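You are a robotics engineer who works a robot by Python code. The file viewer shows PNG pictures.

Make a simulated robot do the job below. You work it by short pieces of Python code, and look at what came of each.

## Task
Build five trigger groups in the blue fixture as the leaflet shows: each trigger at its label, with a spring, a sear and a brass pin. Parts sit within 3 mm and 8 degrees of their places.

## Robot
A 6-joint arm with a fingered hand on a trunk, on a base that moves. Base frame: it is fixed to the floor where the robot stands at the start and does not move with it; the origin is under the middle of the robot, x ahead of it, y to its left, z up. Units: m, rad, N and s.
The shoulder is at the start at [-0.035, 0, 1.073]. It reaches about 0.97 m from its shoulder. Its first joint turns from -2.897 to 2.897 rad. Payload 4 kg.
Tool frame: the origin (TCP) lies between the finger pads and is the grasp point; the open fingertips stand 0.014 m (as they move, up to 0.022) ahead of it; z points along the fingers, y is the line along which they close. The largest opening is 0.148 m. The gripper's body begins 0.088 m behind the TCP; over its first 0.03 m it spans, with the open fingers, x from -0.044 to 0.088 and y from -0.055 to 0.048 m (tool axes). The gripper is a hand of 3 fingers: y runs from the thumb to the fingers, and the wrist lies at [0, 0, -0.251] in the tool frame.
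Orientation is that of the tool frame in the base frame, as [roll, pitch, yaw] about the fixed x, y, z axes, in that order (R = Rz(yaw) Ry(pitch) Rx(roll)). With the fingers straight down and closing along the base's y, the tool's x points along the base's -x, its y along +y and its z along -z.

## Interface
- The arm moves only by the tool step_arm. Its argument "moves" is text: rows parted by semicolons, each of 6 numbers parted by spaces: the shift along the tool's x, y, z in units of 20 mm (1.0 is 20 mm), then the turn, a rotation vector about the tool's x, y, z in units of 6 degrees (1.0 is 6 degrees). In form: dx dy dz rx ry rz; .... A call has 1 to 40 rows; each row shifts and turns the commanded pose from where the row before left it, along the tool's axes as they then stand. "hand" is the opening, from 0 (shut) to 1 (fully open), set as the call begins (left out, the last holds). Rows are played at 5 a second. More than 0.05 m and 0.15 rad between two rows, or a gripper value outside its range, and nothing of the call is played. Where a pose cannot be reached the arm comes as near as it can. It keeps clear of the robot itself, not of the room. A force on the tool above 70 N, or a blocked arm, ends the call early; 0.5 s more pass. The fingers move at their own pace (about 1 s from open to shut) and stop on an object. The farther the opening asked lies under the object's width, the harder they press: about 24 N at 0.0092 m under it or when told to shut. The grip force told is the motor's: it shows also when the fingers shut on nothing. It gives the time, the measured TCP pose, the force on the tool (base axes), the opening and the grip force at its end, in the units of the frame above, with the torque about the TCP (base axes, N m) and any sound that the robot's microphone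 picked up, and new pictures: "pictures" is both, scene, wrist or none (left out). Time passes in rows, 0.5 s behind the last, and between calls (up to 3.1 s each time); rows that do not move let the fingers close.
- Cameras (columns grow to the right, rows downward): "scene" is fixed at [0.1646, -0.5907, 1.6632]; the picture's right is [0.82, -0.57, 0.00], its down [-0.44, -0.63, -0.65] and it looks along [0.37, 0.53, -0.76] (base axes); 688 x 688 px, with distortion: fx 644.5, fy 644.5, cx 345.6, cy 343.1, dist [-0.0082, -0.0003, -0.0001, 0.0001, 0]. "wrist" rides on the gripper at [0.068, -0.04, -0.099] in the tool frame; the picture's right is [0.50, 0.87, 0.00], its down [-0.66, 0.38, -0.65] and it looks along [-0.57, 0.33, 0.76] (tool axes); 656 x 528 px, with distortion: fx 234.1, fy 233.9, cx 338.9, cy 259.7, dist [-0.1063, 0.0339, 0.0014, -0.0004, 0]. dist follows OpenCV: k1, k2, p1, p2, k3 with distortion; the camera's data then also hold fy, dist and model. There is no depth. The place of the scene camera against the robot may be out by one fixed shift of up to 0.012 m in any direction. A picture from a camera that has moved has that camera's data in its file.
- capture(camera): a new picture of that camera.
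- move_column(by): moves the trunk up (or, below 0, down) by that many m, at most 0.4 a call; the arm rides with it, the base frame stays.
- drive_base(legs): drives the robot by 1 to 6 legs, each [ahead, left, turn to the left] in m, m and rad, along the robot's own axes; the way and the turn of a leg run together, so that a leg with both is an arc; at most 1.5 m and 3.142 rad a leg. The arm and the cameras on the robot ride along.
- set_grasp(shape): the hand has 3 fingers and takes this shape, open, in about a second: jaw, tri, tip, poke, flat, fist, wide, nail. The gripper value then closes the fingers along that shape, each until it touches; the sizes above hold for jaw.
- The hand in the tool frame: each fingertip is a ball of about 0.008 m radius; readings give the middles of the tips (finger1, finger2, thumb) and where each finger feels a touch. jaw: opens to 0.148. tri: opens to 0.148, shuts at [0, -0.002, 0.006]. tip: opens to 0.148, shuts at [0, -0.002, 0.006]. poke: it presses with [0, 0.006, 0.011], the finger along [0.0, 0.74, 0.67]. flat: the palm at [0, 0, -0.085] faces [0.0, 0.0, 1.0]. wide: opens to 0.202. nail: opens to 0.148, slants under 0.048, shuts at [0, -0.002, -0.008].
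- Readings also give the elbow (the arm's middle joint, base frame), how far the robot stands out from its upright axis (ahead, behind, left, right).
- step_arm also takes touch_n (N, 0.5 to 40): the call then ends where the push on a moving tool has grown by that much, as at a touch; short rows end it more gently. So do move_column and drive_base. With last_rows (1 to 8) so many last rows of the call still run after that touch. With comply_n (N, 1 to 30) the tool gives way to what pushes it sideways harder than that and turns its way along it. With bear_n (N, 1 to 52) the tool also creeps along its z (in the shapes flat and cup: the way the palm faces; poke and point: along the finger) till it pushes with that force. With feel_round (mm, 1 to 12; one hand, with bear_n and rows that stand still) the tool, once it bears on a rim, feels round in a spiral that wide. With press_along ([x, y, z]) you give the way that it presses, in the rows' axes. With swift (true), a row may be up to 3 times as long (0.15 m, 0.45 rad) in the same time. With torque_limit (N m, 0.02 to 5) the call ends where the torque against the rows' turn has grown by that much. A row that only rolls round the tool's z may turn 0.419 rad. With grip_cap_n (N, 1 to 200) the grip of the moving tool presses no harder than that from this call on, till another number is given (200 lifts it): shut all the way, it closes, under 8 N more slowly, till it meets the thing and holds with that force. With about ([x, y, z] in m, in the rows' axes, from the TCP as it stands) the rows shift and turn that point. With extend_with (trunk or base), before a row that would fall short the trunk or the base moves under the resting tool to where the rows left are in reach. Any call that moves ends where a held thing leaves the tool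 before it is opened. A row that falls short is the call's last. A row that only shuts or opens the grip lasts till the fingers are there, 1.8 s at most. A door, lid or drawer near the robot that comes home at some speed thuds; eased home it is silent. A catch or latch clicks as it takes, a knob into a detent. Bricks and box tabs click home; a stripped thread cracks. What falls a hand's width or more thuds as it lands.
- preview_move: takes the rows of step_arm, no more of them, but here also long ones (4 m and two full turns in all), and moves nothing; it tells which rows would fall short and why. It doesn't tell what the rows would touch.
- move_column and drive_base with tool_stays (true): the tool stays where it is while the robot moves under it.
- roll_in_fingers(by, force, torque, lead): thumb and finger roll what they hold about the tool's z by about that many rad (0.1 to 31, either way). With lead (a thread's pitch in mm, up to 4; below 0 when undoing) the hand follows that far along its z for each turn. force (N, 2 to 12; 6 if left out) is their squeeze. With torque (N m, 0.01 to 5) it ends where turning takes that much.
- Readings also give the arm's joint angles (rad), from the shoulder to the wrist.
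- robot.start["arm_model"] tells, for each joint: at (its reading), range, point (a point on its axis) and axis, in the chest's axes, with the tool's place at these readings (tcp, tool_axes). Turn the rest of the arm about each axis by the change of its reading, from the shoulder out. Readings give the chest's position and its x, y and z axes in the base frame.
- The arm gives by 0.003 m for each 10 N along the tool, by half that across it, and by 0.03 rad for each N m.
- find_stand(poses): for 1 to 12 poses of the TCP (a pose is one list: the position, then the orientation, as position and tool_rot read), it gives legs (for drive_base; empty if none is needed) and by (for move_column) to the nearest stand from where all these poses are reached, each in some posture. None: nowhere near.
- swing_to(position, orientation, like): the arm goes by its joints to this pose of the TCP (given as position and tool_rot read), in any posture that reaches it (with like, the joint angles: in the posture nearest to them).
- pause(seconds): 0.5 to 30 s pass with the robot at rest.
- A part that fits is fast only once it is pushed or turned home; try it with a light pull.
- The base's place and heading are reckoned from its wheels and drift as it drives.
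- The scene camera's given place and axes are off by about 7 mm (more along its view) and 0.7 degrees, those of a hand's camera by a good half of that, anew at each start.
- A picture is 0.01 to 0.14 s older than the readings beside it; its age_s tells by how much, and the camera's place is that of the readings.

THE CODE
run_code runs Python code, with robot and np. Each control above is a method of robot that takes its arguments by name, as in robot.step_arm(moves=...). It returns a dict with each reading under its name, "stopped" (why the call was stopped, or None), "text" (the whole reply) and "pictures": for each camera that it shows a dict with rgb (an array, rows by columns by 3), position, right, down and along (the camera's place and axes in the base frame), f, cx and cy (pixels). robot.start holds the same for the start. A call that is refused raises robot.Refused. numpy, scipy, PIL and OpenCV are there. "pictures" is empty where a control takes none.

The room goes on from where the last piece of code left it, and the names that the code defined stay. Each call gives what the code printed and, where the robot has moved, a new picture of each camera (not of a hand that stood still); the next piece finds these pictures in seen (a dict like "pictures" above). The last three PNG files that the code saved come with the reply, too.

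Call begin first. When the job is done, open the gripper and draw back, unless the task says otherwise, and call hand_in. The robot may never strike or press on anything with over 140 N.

Request:
begin()

```text
The code runs in /workdir/runs/start0.
clock: 0.0
position: [0.3132, -0.1456, 1.0787]
tool_rot: [3.141, 0.0, -3.14]
force: [-0.6, -0.3, 0.3]
torque: [-0.02, -0.01, 0.0]
width: 0.1481
gripper_force: 0.1
shape: jaw
fingertips: [[0.0708, 0.0407, 0.0057], [-0.071, 0.0407, 0.0061], [0.0, -0.0826, 0.0054]]
joint angles: [0.452, -0.124, 0.0, 1.988, 0.082, 1.126, -2.053]
elbow: [0.0195, 0.0049, 1.4418]
trunk travel left (down, up): [-0.225, 0.092]
robot x, y, heading: [-0.0005, -0.0007, -0.001]
stands out: [0.396, 0.302, 0.354, 0.26]
chest position: [-0.0642, 0.0001, 1.0769]
chest axes: [[0.9857, 0.0, -0.1686], [0.0, 1.0, 0.0], [0.1686, 0.0, 0.9857]]
at 0 s; pictures: scene, wrist
```

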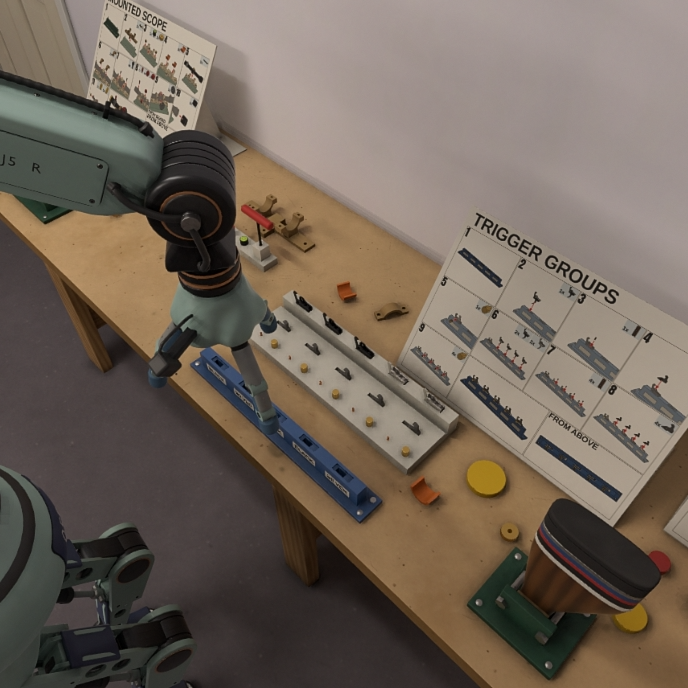

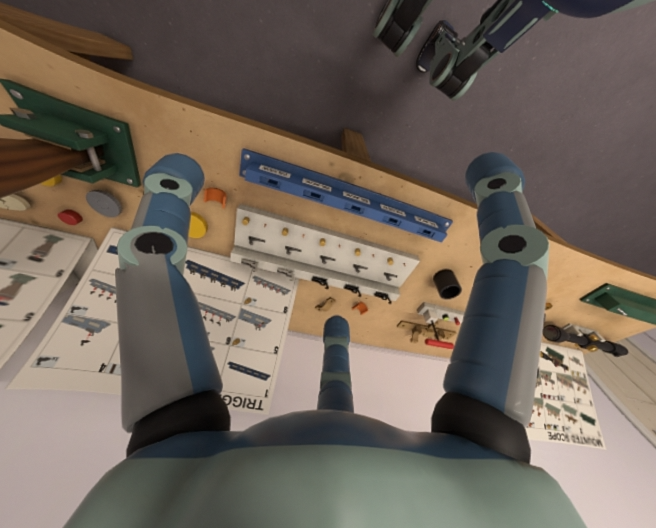

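```python
import numpy as np, cv2, json
from PIL import Image
for k,v in robot.start.items():
    if k!='pictures' and k!='text': print(k,v)
for c,p in robot.start['pictures'].items():
    print(c,{k:v for k,v in p.items() if k!='rgb'})
im=robot.start['pictures']['scene']['rgb']
def crop(im,x0,y0,x1,y1,s,name):
    a=cv2.resize(im[y0:y1,x0:x1],None,fx=s,fy=s,interpolation=cv2.INTER_CUBIC)
    Image.fromarray(a).save(name)
crop(im,390,190,688,540,3.5,'a.png')
crop(im,180,270,480,540,4,'b.png')
import time
```

```text
stopped None
clock 0.0
position [0.3132, -0.1456, 1.0787]
tool_rot [3.141, 0.0, -3.14]
force [-0.6, -0.3, 0.3]
torque [-0.02, -0.01, 0.0]
width 0.1481
gripper_force 0.1
shape jaw
fingertips [[0.0708, 0.0407, 0.0057], [-0.071, 0.0407, 0.0061], [0.0, -0.0826, 0.0054]]
joint angles [0.452, -0.124, 0.0, 1.988, 0.082, 1.126, -2.053]
elbow [0.0195, 0.0049, 1.4418]
trunk travel left (down, up) [-0.225, 0.092]
robot x, y, heading [-0.0005, -0.0007, -0.001]
stands out [0.396, 0.302, 0.354, 0.26]
chest position [-0.0642, 0.0001, 1.0769]
chest axes [[0.9857, 0.0, -0.1686], [0.0, 1.0, 0.0], [0.1686, 0.0, 0.9857]]
arm_model {'at': [0.45256, -0.12392, 0.0, 1.98793, 0.08186, 1.12609, -2.05303], 'range': [[-2.86234, 2.86234], [-1.46608, 2.05949], [0.0, 0.0], [0.03491, 2.56563], [-2.86234, 2.86234], [-2.00713, 2.00713], [-3.00197, 3.00197]], 'point': [[0.03, 0.0, -0.1675], [0.03, 0.0, 0.0], [0.0175, 0.0061, 0.1115], [0.0223, 0.0037, 0.3762], [0.1274, -0.0474, 0.3807], [0.3297, -0.1457, 0.3127], [0.3416, -0.1457, 0.2437]], 'axis': [[0.0, 0.0, -1.0], [0.4373, 0.8993, 0.0], [0.0, 0.0, 0.0], [0.4373, 0.8993, 0.0], [0.8609, -0.4186, -0.2891], [0.457, 0.886, 0.0782], [0.1687, 0.0, -0.9857]], 'slides': [False, False, False, False, False, False, False], 'tcp': [0.372, -0.1457, 0.0656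], 'tool_axes': [[-0.9857, -0.0001, -0.1687], [-0.0001, 1.0, -0.0001], [0.1687, 0.0, -0.9857]]}
scene {'position': array([ 0.1646, -0.5907,  1.6632]), 'right': array([ 0.8195, -0.5731,  0.    ]), 'down': array([-0.4375, -0.6255, -0.646 ]), 'along': array([ 0.3702,  0.5293, -0.7634]), 'f': 644.5, 'cx': 345.6, 'cy': 343.1, 'fy': 644.5, 'dist': array([-0.0082, -0.0003, -0.0001,  0.0001,  0.    ]), 'model': 'radial', 'age_s': 0.034}
wrist {'position': array([ 0.2442, -0.1861,  1.1786]), 'right': array([-5.002e-01,  8.660e-01,  5.000e-04]), 'down': array([0.6551, 0.3779, 0.6543]), 'along': array([ 0.5663,  0.3275, -0.7563]), 'f': 234.1, 'cx': 338.9, 'cy': 259.7, 'fy': 233.9, 'dist': array([-0.1063,  0.0339,  0.0014, -0.0004,  0.    ]), 'model': 'radial', 'age_s': 0.042}
at 0 s; pictures: a.png, b.png
```

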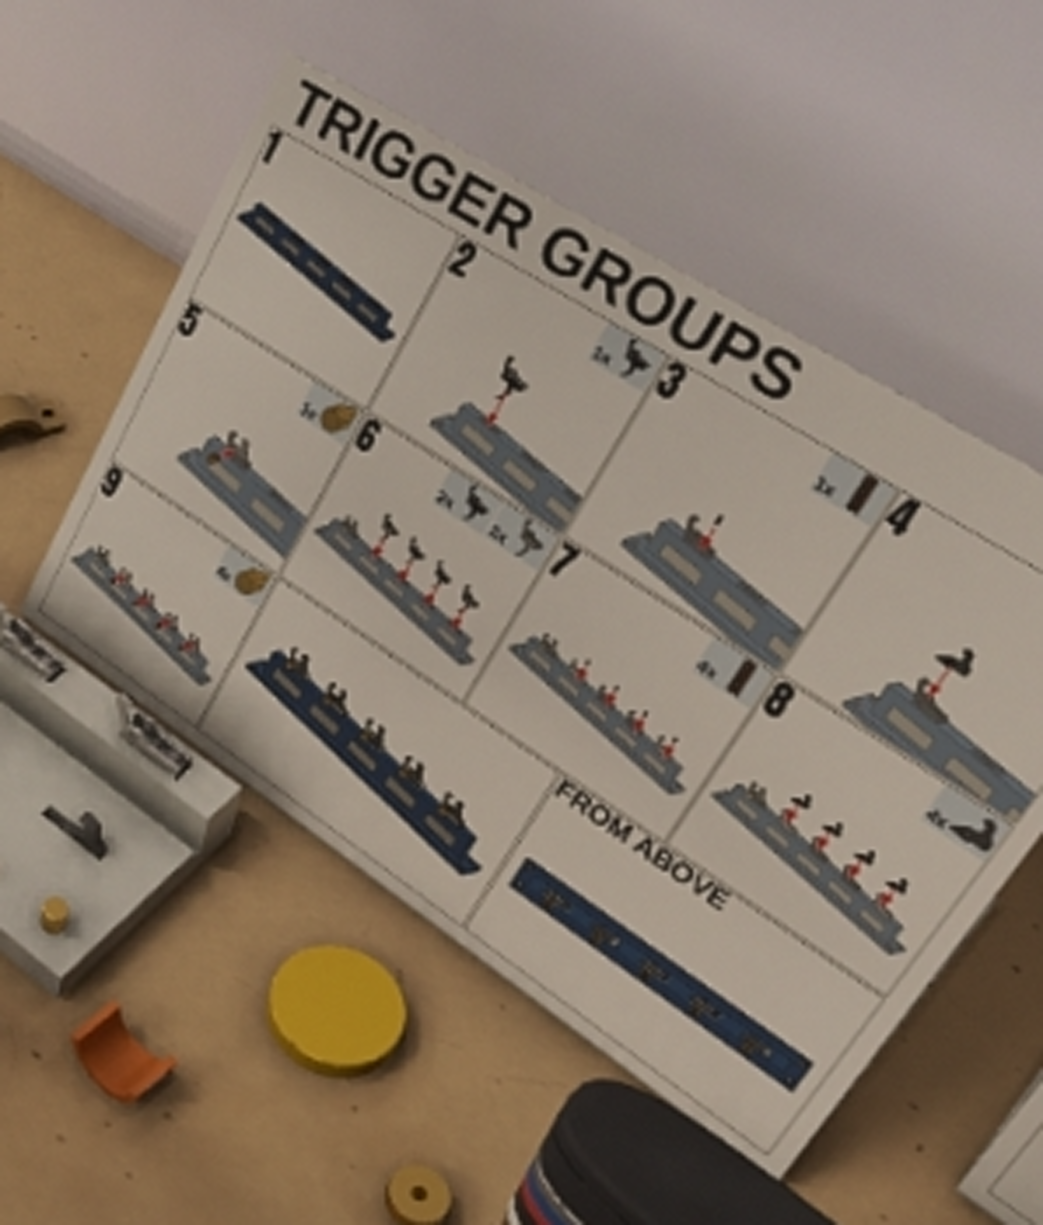

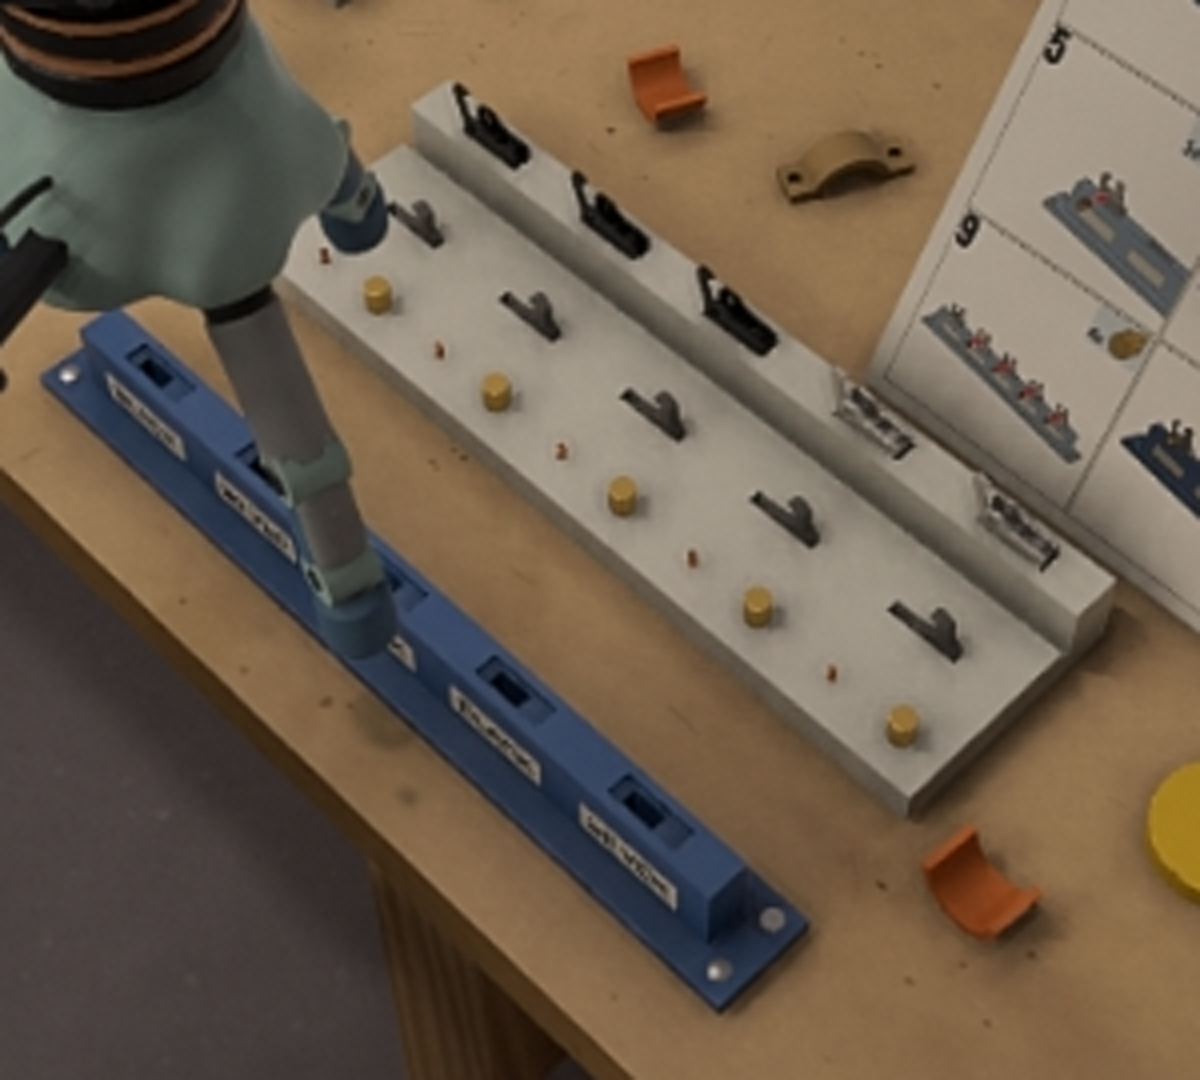

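```python
from scipy.spatial.transform import Rotation as Rot
from scipy.optimize import least_squares
def camR(p): return np.array([p['right'],p['down'],p['along']])  # world->cam
def K(p): return np.array([[p['f'],0,p['cx']],[0,p.get('fy',p['f']),p['cy']],[0,0,1.]])
def ray(p,uv):
    u=cv2.undistortPointsIter(np.array(uv,float).reshape(-1,1,2),K(p),np.array(p['dist'],float),None,None,(3,100,1e-9)).reshape(2)
    d=camR(p).T@np.array([u[0],u[1],1.]); return np.array(p['position'],float),d/np.linalg.norm(d)
def proj(p,X):
    X=np.atleast_2d(np.array(X,float)); c=(X-p['position'])@camR(p).T
    uv,_=cv2.projectPoints(c,np.zeros(3),np.zeros(3),K(p),np.array(p['dist'],float)); return uv.reshape(-1,2)
def tri(obs):
    A=np.zeros((3,3));b=np.zeros(3)
    for p,uv in obs:
        o,d=ray(p,uv); M=np.eye(3)-np.outer(d,d); A+=M;b+=M@o
    X=np.linalg.solve(A,b)
    return X,[np.round(proj(p,X)[0]-uv,1) for p,uv in obs]
def onz(p,uv,z):
    o,d=ray(p,uv); return o+d*(z-o[2])/d[2]
np.set_printoptions(precision=4,suppress=True,linewidth=150)
S0=robot.start['pictures']['scene'];W0=robot.start['pictures']['wrist']
for n,a,b in [('fix R near',(360.5,522),(243,149)),('fix R far',(382,501),(239,176)),('fix L near',(190.5,364),(452,220)),('tray R near',(407,469),(236,207)),('pin5',(405.5,450),(246,221)),('pin1',(274.5,342),(391,260)),('yellow',(486.5,477),(193,225))]:
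    print(n,tri([(S0,a),(W0,b)]))
crop(W0['rgb'],200,120,480,350,4,'a.png')
```

```text
fix R near (array([ 0.4141, -0.2704,  0.7797]), [array([-0.5,  0.8]), array([-0.1,  0.8])])
fix R far (array([ 0.4596, -0.2629,  0.7835]), [array([-0. ,  0.1]), array([-0. ,  0.1])])
fix L near (array([0.3463, 0.1568, 0.7521]), [array([-0.3,  2.2]), array([0.4, 1.7])])
tray R near (array([ 0.5159, -0.2487,  0.7966]), [array([-0.5,  1.4]), array([0. , 1.2])])
pin5 (array([ 0.5332, -0.2231,  0.8006]), [array([-0.4,  1.2]), array([0.1, 1. ])])
pin1 (array([0.4897, 0.0968, 0.7749]), [array([0.4, 2. ]), array([0.8, 1.3])])
yellow (array([ 0.6142, -0.3222,  0.779 ]), [array([-0.4,  1.3]), array([0.1, 1. ])])
at 0 s; pictures: a.png
```

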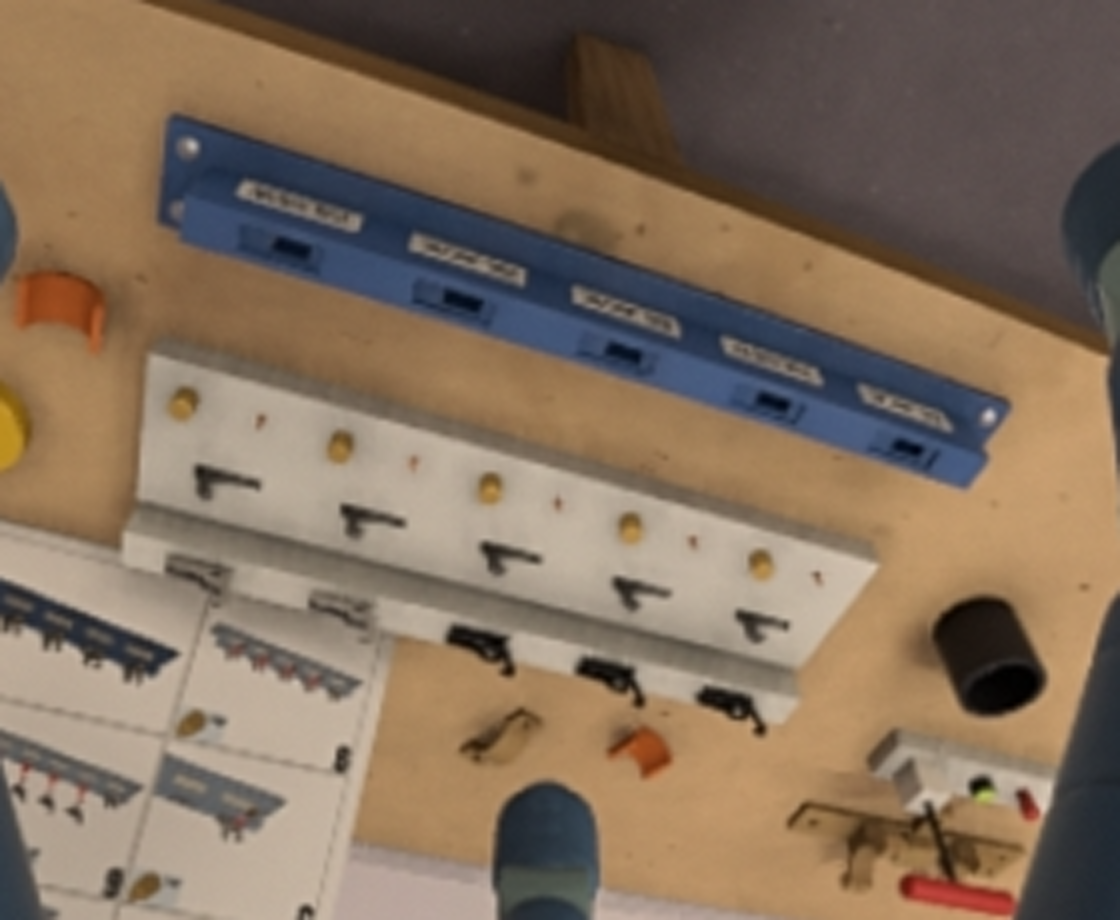

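```python
import pickle,os
ST={'r':robot.start}
LOG=[]
def Rof(r): return Rot.from_euler('xyz',r['tool_rot']).as_matrix()
def cur(): 
    r=ST['r']; return np.array(r['position'],float),Rof(r)
def show(r=None):
    r=r or ST['r']
    print('t',r.get('clock'),'p',r['position'],'rot',r['tool_rot'],'F',r['force'],'T',r.get('torque'),'w',r['width'],'gf',r['gripper_force'],'stop',r['stopped'])
def upd(r):
    ST['r']=r; LOG.append({k:v for k,v in r.items() if k!='pictures'}); return r
def rows_to(p0,R0,p1,R1,step=0.03,rstep=0.12,n=None):
    rv=Rot.from_matrix(R0.T@R1).as_rotvec()
    if n is None: n=int(max(1,np.ceil(np.linalg.norm(p1-p0)/step),np.ceil(np.linalg.norm(rv)/rstep)))
    rows=[];R=R0.copy();dR=Rot.from_rotvec(rv/n).as_matrix()
    for i in range(n):
        d=R.T@((p1-p0)/n); rows.append(list(d/0.02)+list(rv/n/np.radians(6))); R=R@dR
    return rows
def fmt(rows): return '; '.join(' '.join('%.5f'%x for x in r) for r in rows)
def step(rows,**kw):
    kw.setdefault('pictures','none')
    return upd(robot.step_arm(moves=fmt(rows),**kw))
def goto(p,R=None,step_=0.03,rstep=0.12,still=0,**kw):
    p0,R0=cur(); R=R0 if R is None else R
    rows=rows_to(p0,R0,np.array(p,float),R,step_,rstep)+[[0]*6]*still
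    while len(rows)>40:
        r=step(rows[:40],**kw); rows=rows[40:]
        if r['stopped']: return r
    return step(rows,**kw)
def prev(p,R):
    p0,R0=cur(); return robot.preview_move(moves=fmt(rows_to(p0,R0,np.array(p,float),R,0.05,0.15)))['text']
def Rdown(yaw): # fingers down; tool y = base y turned by yaw
    return Rot.from_euler('z',yaw).as_matrix()@np.diag([-1.,1,-1])
PICS={}
def cap(name=None,cam='wrist'):
    r=robot.capture(camera=cam); p=r['pictures'][cam]
    p['tcp']=cur()
    if name: PICS[name]=p
    return p
for n,uv in [('BL',(398,363)),('BR',(614,526))]: print(n,onz(S0,uv,0.77))
print(tri([(S0,(471,207)),(W0,(274,422))]))
print(tri([(S0,(398,363)),(W0,(298,279))]))
for n,uv in [('stock base',(522,548)),('stock base2',(468,603)),('stock3',(551,678))]: print(n,onz(S0,uv,0.77))
print(robot.start['text'])
```

```text
BL [ 0.6473 -0.0623  0.77  ]
BR [ 0.7189 -0.4848  0.77  ]
(array([ 0.7818, -0.0362,  1.0466]), [array([-3.4, -5.7]), array([-3.5, -3.9])])
(array([ 0.6391, -0.0711,  0.7862]), [array([ 0. , -0.4]), array([-0.1, -0.3])])
stock base [ 0.5844 -0.4312  0.77  ]
stock base2 [ 0.4692 -0.4446  0.77  ]
stock3 [ 0.4927 -0.5744  0.77  ]
clock: 0.0
position: [0.3132, -0.1456, 1.0787]
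tool_rot: [3.141, 0.0, -3.14]
force: [-0.6, -0.3, 0.3]
torque: [-0.02, -0.01, 0.0]
width: 0.1481
gripper_force: 0.1
shape: jaw
fingertips: [[0.0708, 0.0407, 0.0057], [-0.071, 0.0407, 0.0061], [0.0, -0.0826, 0.0054]]
joint angles: [0.452, -0.124, 0.0, 1.988, 0.082, 1.126, -2.053]
elbow: [0.0195, 0.0049, 1.4418]
trunk travel left (down, up): [-0.225, 0.092]
robot x, y, heading: [-0.0005, -0.0007, -0.001]
stands out: [0.396, 0.302, 0.354, 0.26]
chest position: [-0.0642, 0.0001, 1.0769]
chest axes: [[0.9857, 0.0, -0.1686], [0.0, 1.0, 0.0], [0.1686, 0.0, 0.9857]]
at 0 s; pictures: none, as the robot has not moved
```

```python
R1=Rdown(np.radians(-20))
print(prev([0.45,-0.10,0.92],R1))
r=goto([0.45,-0.10,0.92],R1,still=2);show()
p=cap('a1')
crop(p['rgb'],100,0,600,400,2.5,'a.png')
```

```text
every row is in reach
fingertips at the last pose, as now bent (base frame): [[0.398, -0.037, 0.915], [0.531, -0.086, 0.915], [0.422, -0.177, 0.915]]
t 2.2 p [0.4509, -0.0991, 0.9218] rot [-3.141, -0.002, 2.787] F [-0.1, -0.3, -1.0] T [-0.02, -0.01, 0.02] w 0.1481 gf 0.0 stop None
at 2 s; pictures: scene, wrist, a.png
```

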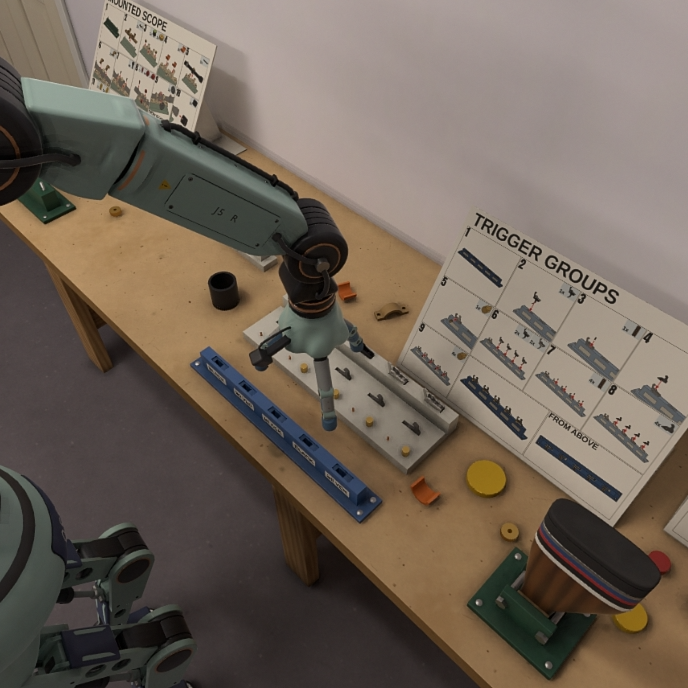

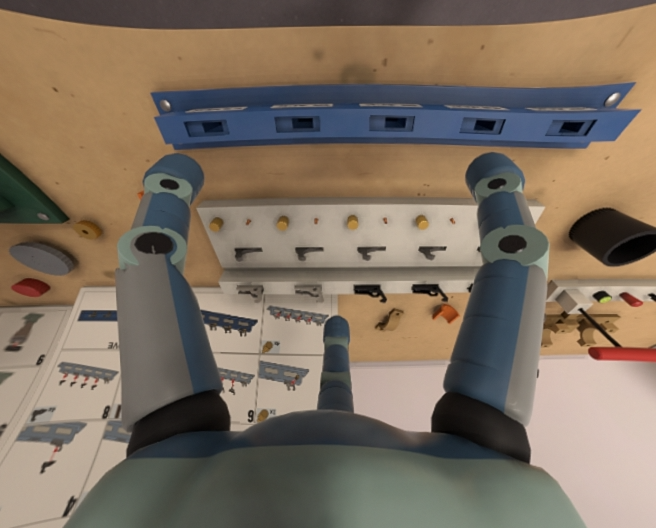

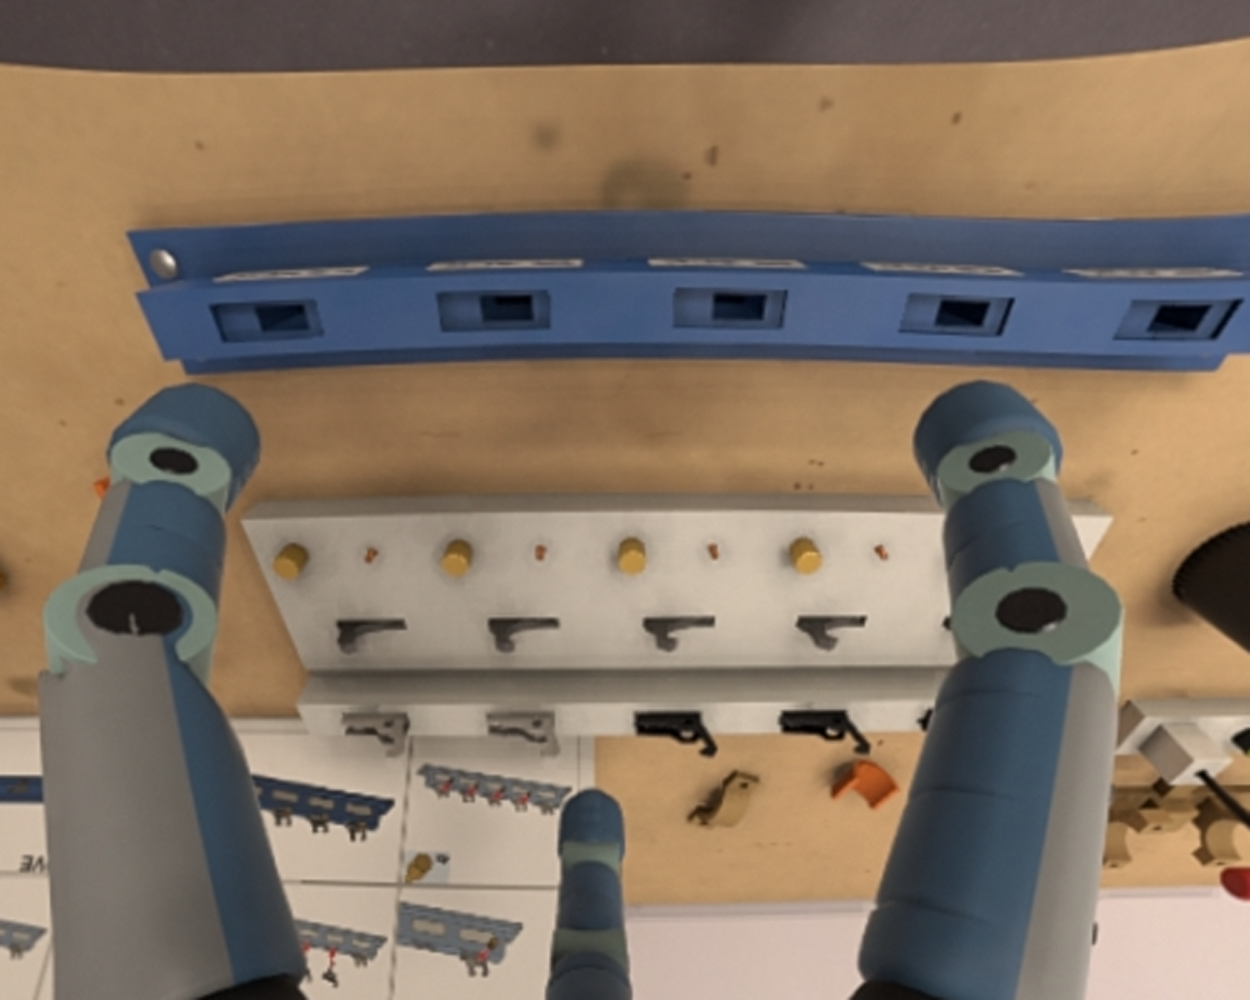

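```python
def Raim(z,camside):
    # tool z along z; the camera's side of the hand points to camside
    z=np.array(z,float);z/=np.linalg.norm(z)
    c=np.array(camside,float);c-=z*(c@z);c/=np.linalg.norm(c)
    a=np.arctan2(-0.04,0.068)
    e2=np.cross(z,c)
    x=np.cos(-a)*c+np.sin(-a)*e2; y=np.cross(z,x)
    return np.array([x,y,z]).T
CAM=np.array([0.068,-0.04,-0.099])
LO=np.array([0.642,-0.067,0.775]);LU=np.array([0.165,-0.986,0]);a_=np.radians(27)
LV=np.array([np.sin(a_)*0.986,np.sin(a_)*0.165,np.cos(a_)]);LN=np.cross(LU,LV);print(LN)
print(proj(S0,[LO,LO+0.42*LU,LO+0.3*LV]))
for z in (0.95,1.0,1.05,1.1): print(onz(S0,(595,555),z))
zt=-LN*np.cos(0.25)-LV*np.sin(0.25)
RL=Raim(zt,[-1,-0.167,-0.3]);print(RL)
T=LO+0.13*LU+0.20*LV+0.10*LN
print(T,prev(T,RL))
```

```text
[-0.8785 -0.147   0.4537]
[[397.4643 364.3584]
 [609.6386 525.4319]
 [468.1569 207.6046]]
[ 0.5619 -0.5169  0.95  ]
[ 0.534  -0.5221  1.    ]
[ 0.5062 -0.5273  1.05  ]
[ 0.4783 -0.5325  1.1   ]
[[-0.6449  0.1882  0.7407]
 [ 0.4065  0.9052  0.124 ]
 [-0.6472  0.381  -0.6603]]
[ 0.6651 -0.1949  0.9986] every row is in reach
fingertips at the last pose, as now bent (base frame): [[0.631, -0.129, 0.964], [0.722, -0.186, 1.056], [0.654, -0.269, 0.964]]
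at 2 s; pictures: scene, wrist
```

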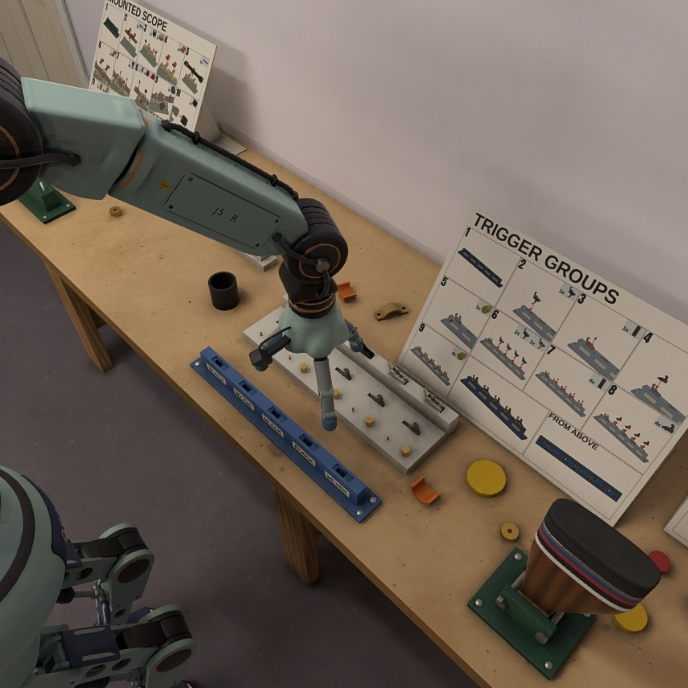

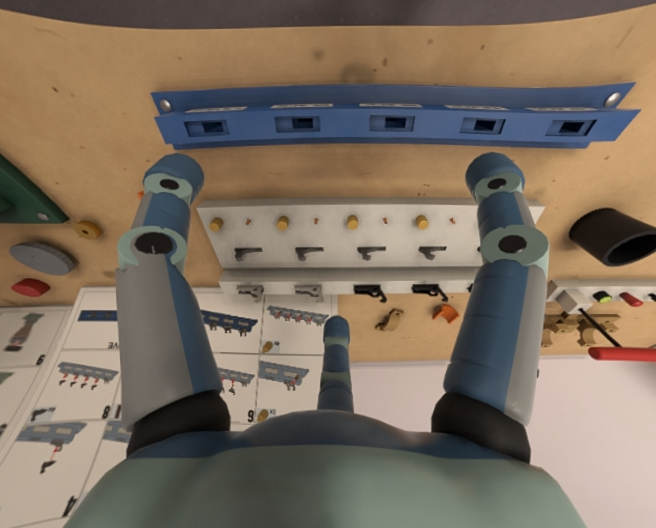

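```python
r=goto([0.52,-0.13,0.99],RL);show()
r=goto(T,RL,still=3);show()
p=cap('l1')
def plane_view(p,O,U,V,w,h,res=0.0003):
    us=np.arange(0,w,res);vs=np.arange(h,0,-res)
    uu,vv=np.meshgrid(us,vs);X=O+uu.reshape(-1,1)*U+vv.reshape(-1,1)*V
    c=(X-p['position'])@camR(p).T
    x=c[:,0]/c[:,2];y=c[:,1]/c[:,2];k1,k2,p1,p2,k3=p['dist'];r2=x*x+y*y
    f=1+k1*r2+k2*r2*r2+k3*r2**3
    xd=x*f+2*p1*x*y+p2*(r2+2*x*x);yd=y*f+p1*(r2+2*y*y)+2*p2*x*y
    mx=(p['f']*xd+p['cx']);my=(p['fy']*yd+p['cy']);mx[c[:,2]<=0]=-1
    return cv2.remap(p['rgb'],mx.reshape(uu.shape).astype(np.float32),my.reshape(uu.shape).astype(np.float32),cv2.INTER_CUBIC)
Image.fromarray(plane_view(p,LO-0.01*LU,LU,LV,0.44,0.33,0.00035)).save('a.png')
```

```text
t 4.1 p [0.5109, -0.1278, 0.9817] rot [2.702, 0.623, 2.637] F [0.1, 0.1, 0.0] T [0.02, 0.0, -0.02] w 0.1481 gf 0.0 stop None
t 5.9 p [0.6665, -0.1936, 0.9989] rot [2.622, 0.708, 2.582] F [0.2, 0.4, 0.3] T [0.01, 0.0, 0.01] w 0.1481 gf 0.1 stop None
at 6 s; pictures: scene, wrist, a.png
```

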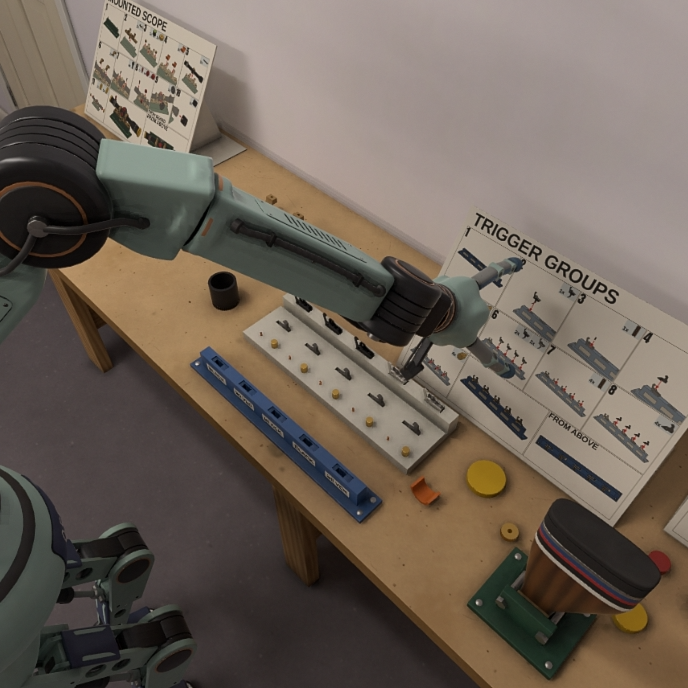

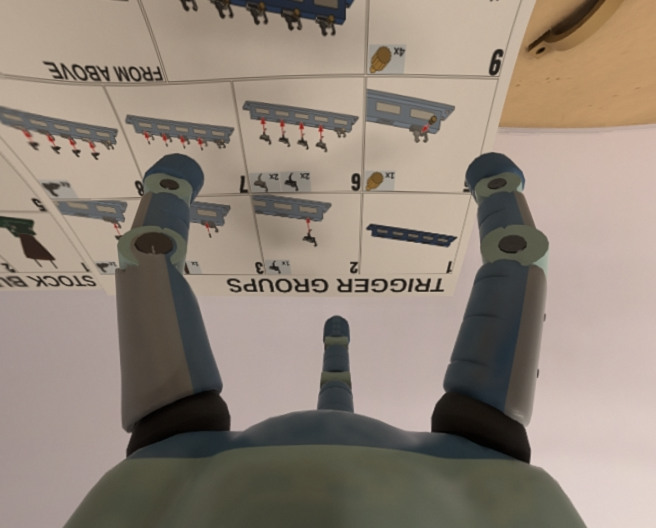

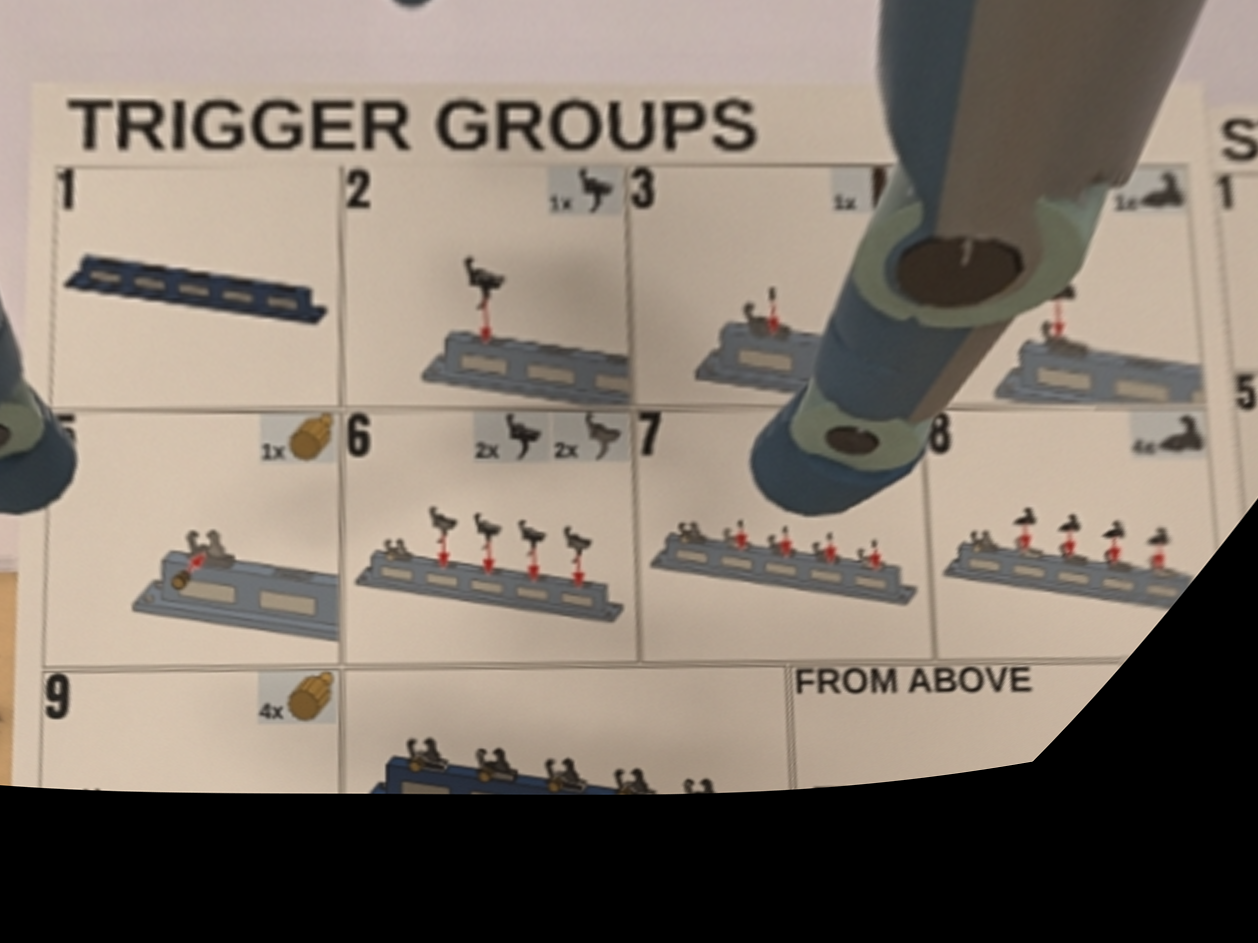

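```python
T2=LO+0.23*LU+0.15*LV+0.10*LN
r=goto(T2,RL,still=3);show()
p=cap('l2')
def match_plane(pa,pb,O,U,V,w,h):
    A=plane_view(pa,O,U,V,w,h,0.0005);B=plane_view(pb,O,U,V,w,h,0.0005)
    sift=cv2.SIFT_create();ka,da=sift.detectAndCompute(cv2.cvtColor(A,cv2.COLOR_RGB2GRAY),None);kb,db=sift.detectAndCompute(cv2.cvtColor(B,cv2.COLOR_RGB2GRAY),None)
    out=[]
    for m,n in cv2.BFMatcher().knnMatch(da,db,k=2):
        a=np.array(ka[m.queryIdx].pt);b=np.array(kb[m.trainIdx].pt)
        if m.distance<0.75*n.distance and np.linalg.norm(a-b)<40:
            f=lambda q:O+q[0]*0.0005*U+(h-q[1]*0.0005)*V
            out.append((proj(pa,f(a))[0],proj(pb,f(b))[0]))
    return out
ms=match_plane(PICS['l1'],PICS['l2'],LO,LU,LV,0.42,0.3)
P=[]
for a,b in ms:
    X,e=tri([(PICS['l1'],a),(PICS['l2'],b)])
    if np.abs(e).max()<1.5: P.append([(X-LO)@LU,(X-LO)@LV,(X-LO)@LN])
P=np.array(P);print(len(P));A=np.c_[np.ones(len(P)),P[:,:2]]
s=least_squares(lambda c:A@c-P[:,2],[0,0,0],loss='soft_l1',f_scale=0.001);print(s.x,np.median(np.abs(s.fun)))
Image.fromarray(plane_view(p,LO-0.01*LU,LU,LV,0.44,0.33,0.00035)).save('a.png')
```

```text
t 7.4 p [0.6582, -0.2974, 0.9503] rot [2.612, 0.708, 2.577] F [-0.3, 0.1, 0.0] T [0.02, -0.02, 0.01] w 0.1481 gf 0.1 stop None
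245
[ 0.0136 -0.0109 -0.0558] 0.00018249561537268333
at 7 s; pictures: scene, wrist, a.png
```

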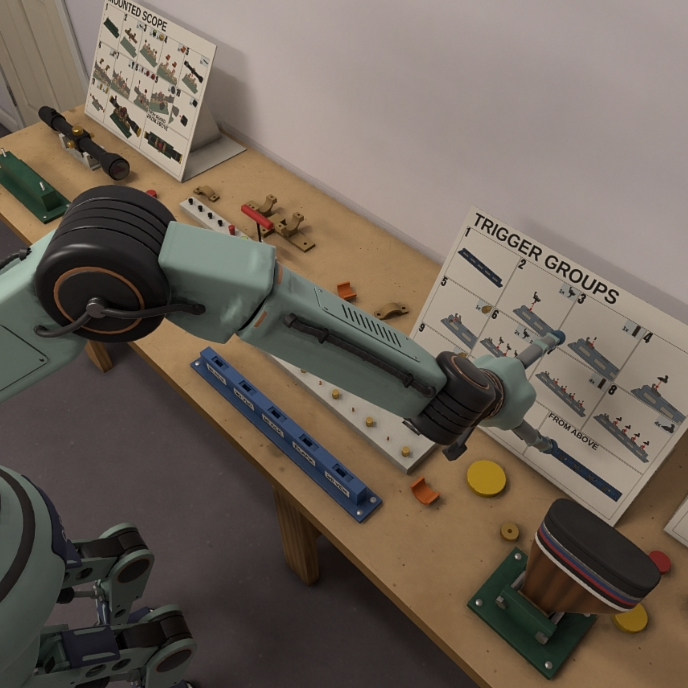

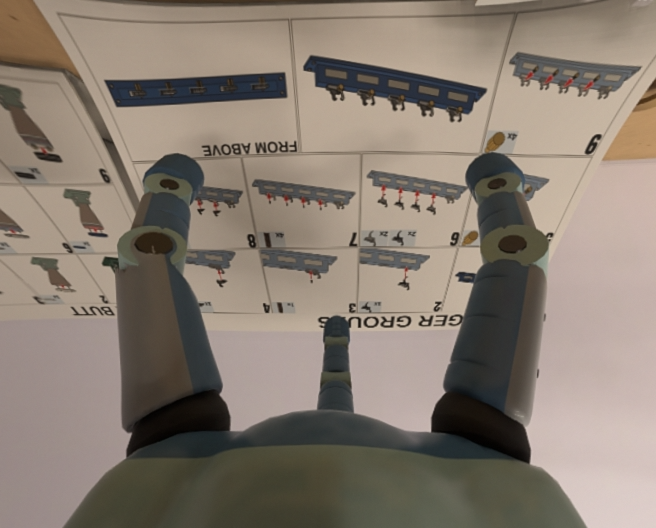

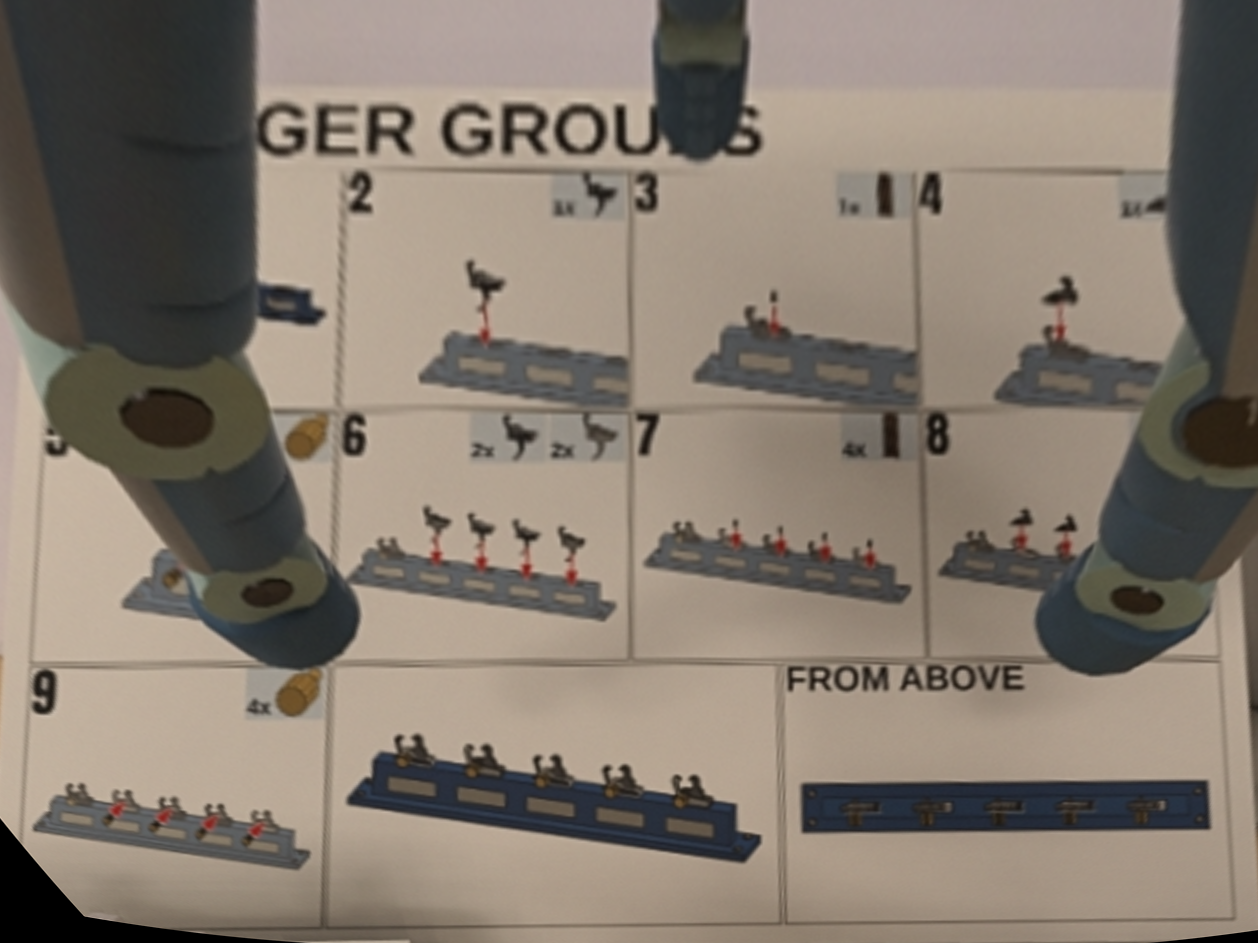

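```python
c=s.x
LO=LO+c[0]*LN;LU2=LU+c[1]*LN;LV2=LV+c[2]*LN
LU=LU2/np.linalg.norm(LU2);LV=LV2-LU*(LV2@LU);LV/=np.linalg.norm(LV);LN=np.cross(LU,LV);print(LO,LU,LV,LN)
TIPS=np.array([[0.071,0.041,0.006],[-0.071,0.041,0.006],[0,-0.082,0.006]])
def leaf_pose(u,v,R,clear=0.03):
    # camera's foot point at (u,v)
    d=min((R@t)@LN for t in TIPS)-0.008
    P=LO+(clear-d)*LN; cw=P+R@CAM
    return P+(u-(cw-LO)@LU)*LU+(v-(cw-LO)@LV)*LV
RL=Raim(-LN*np.cos(0.05)-LV*np.sin(0.05),[-1,-0.167,-0.8])
for nm,u,v in [('p2',0.15,0.205),('p3',0.26,0.205),('p5',0.06,0.115)]:
    T=leaf_pose(u,v,RL);print(nm,T,T+RL@CAM,T+RL@[0,0,-0.25])
T=leaf_pose(0.21,0.20,RL,0.06);goto(T,RL,still=2);show()
for nm,u,v in [('p3',0.27,0.205),('p2',0.16,0.205)]:
    T=leaf_pose(u,v,RL);goto(T,RL,still=3,step_=0.02);show();p=cap(nm)
    Image.fromarray(plane_view(p,LO+(u-0.08)*LU+0.17*LV,LU,LV,0.2 if nm=='p3' else 0.16,0.11,0.00013)).save(nm+'.png')
```

```text
[ 0.6301 -0.069   0.7812] [ 0.1746 -0.9846 -0.005 ] [0.4958 0.0836 0.8644] [-0.8507 -0.1534  0.5028]
p2 [ 0.7537 -0.2012  1.0456] [ 0.6295 -0.2227  1.0335] [ 0.5475 -0.2384  1.182 ]
p3 [ 0.7729 -0.3095  1.0451] [ 0.6487 -0.331   1.0329] [ 0.5667 -0.3467  1.1814]
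p5 [ 0.6933 -0.1201  0.9683] [ 0.5692 -0.1416  0.9561] [ 0.4871 -0.1573  1.1046]
t 9.1 p [0.7379, -0.2695, 1.0591] rot [2.475, 0.795, 2.482] F [-0.3, -0.1, -0.7] T [0.0, 0.0, -0.01] w 0.1481 gf 0.1 stop None
t 10.6 p [0.775, -0.3164, 1.046] rot [2.465, 0.8, 2.485] F [-1.1, -0.4, 1.4] T [-0.04, -0.03, 0.0] w 0.1481 gf 0.1 stop None
t 12.6 p [0.7541, -0.2122, 1.0431] rot [2.474, 0.804, 2.481] F [-0.5, 0.5, 0.6] T [0.04, 0.02, 0.0] w 0.1481 gf 0.1 stop None
at 13 s; pictures: scene, wrist, p3.png, p2.png
```

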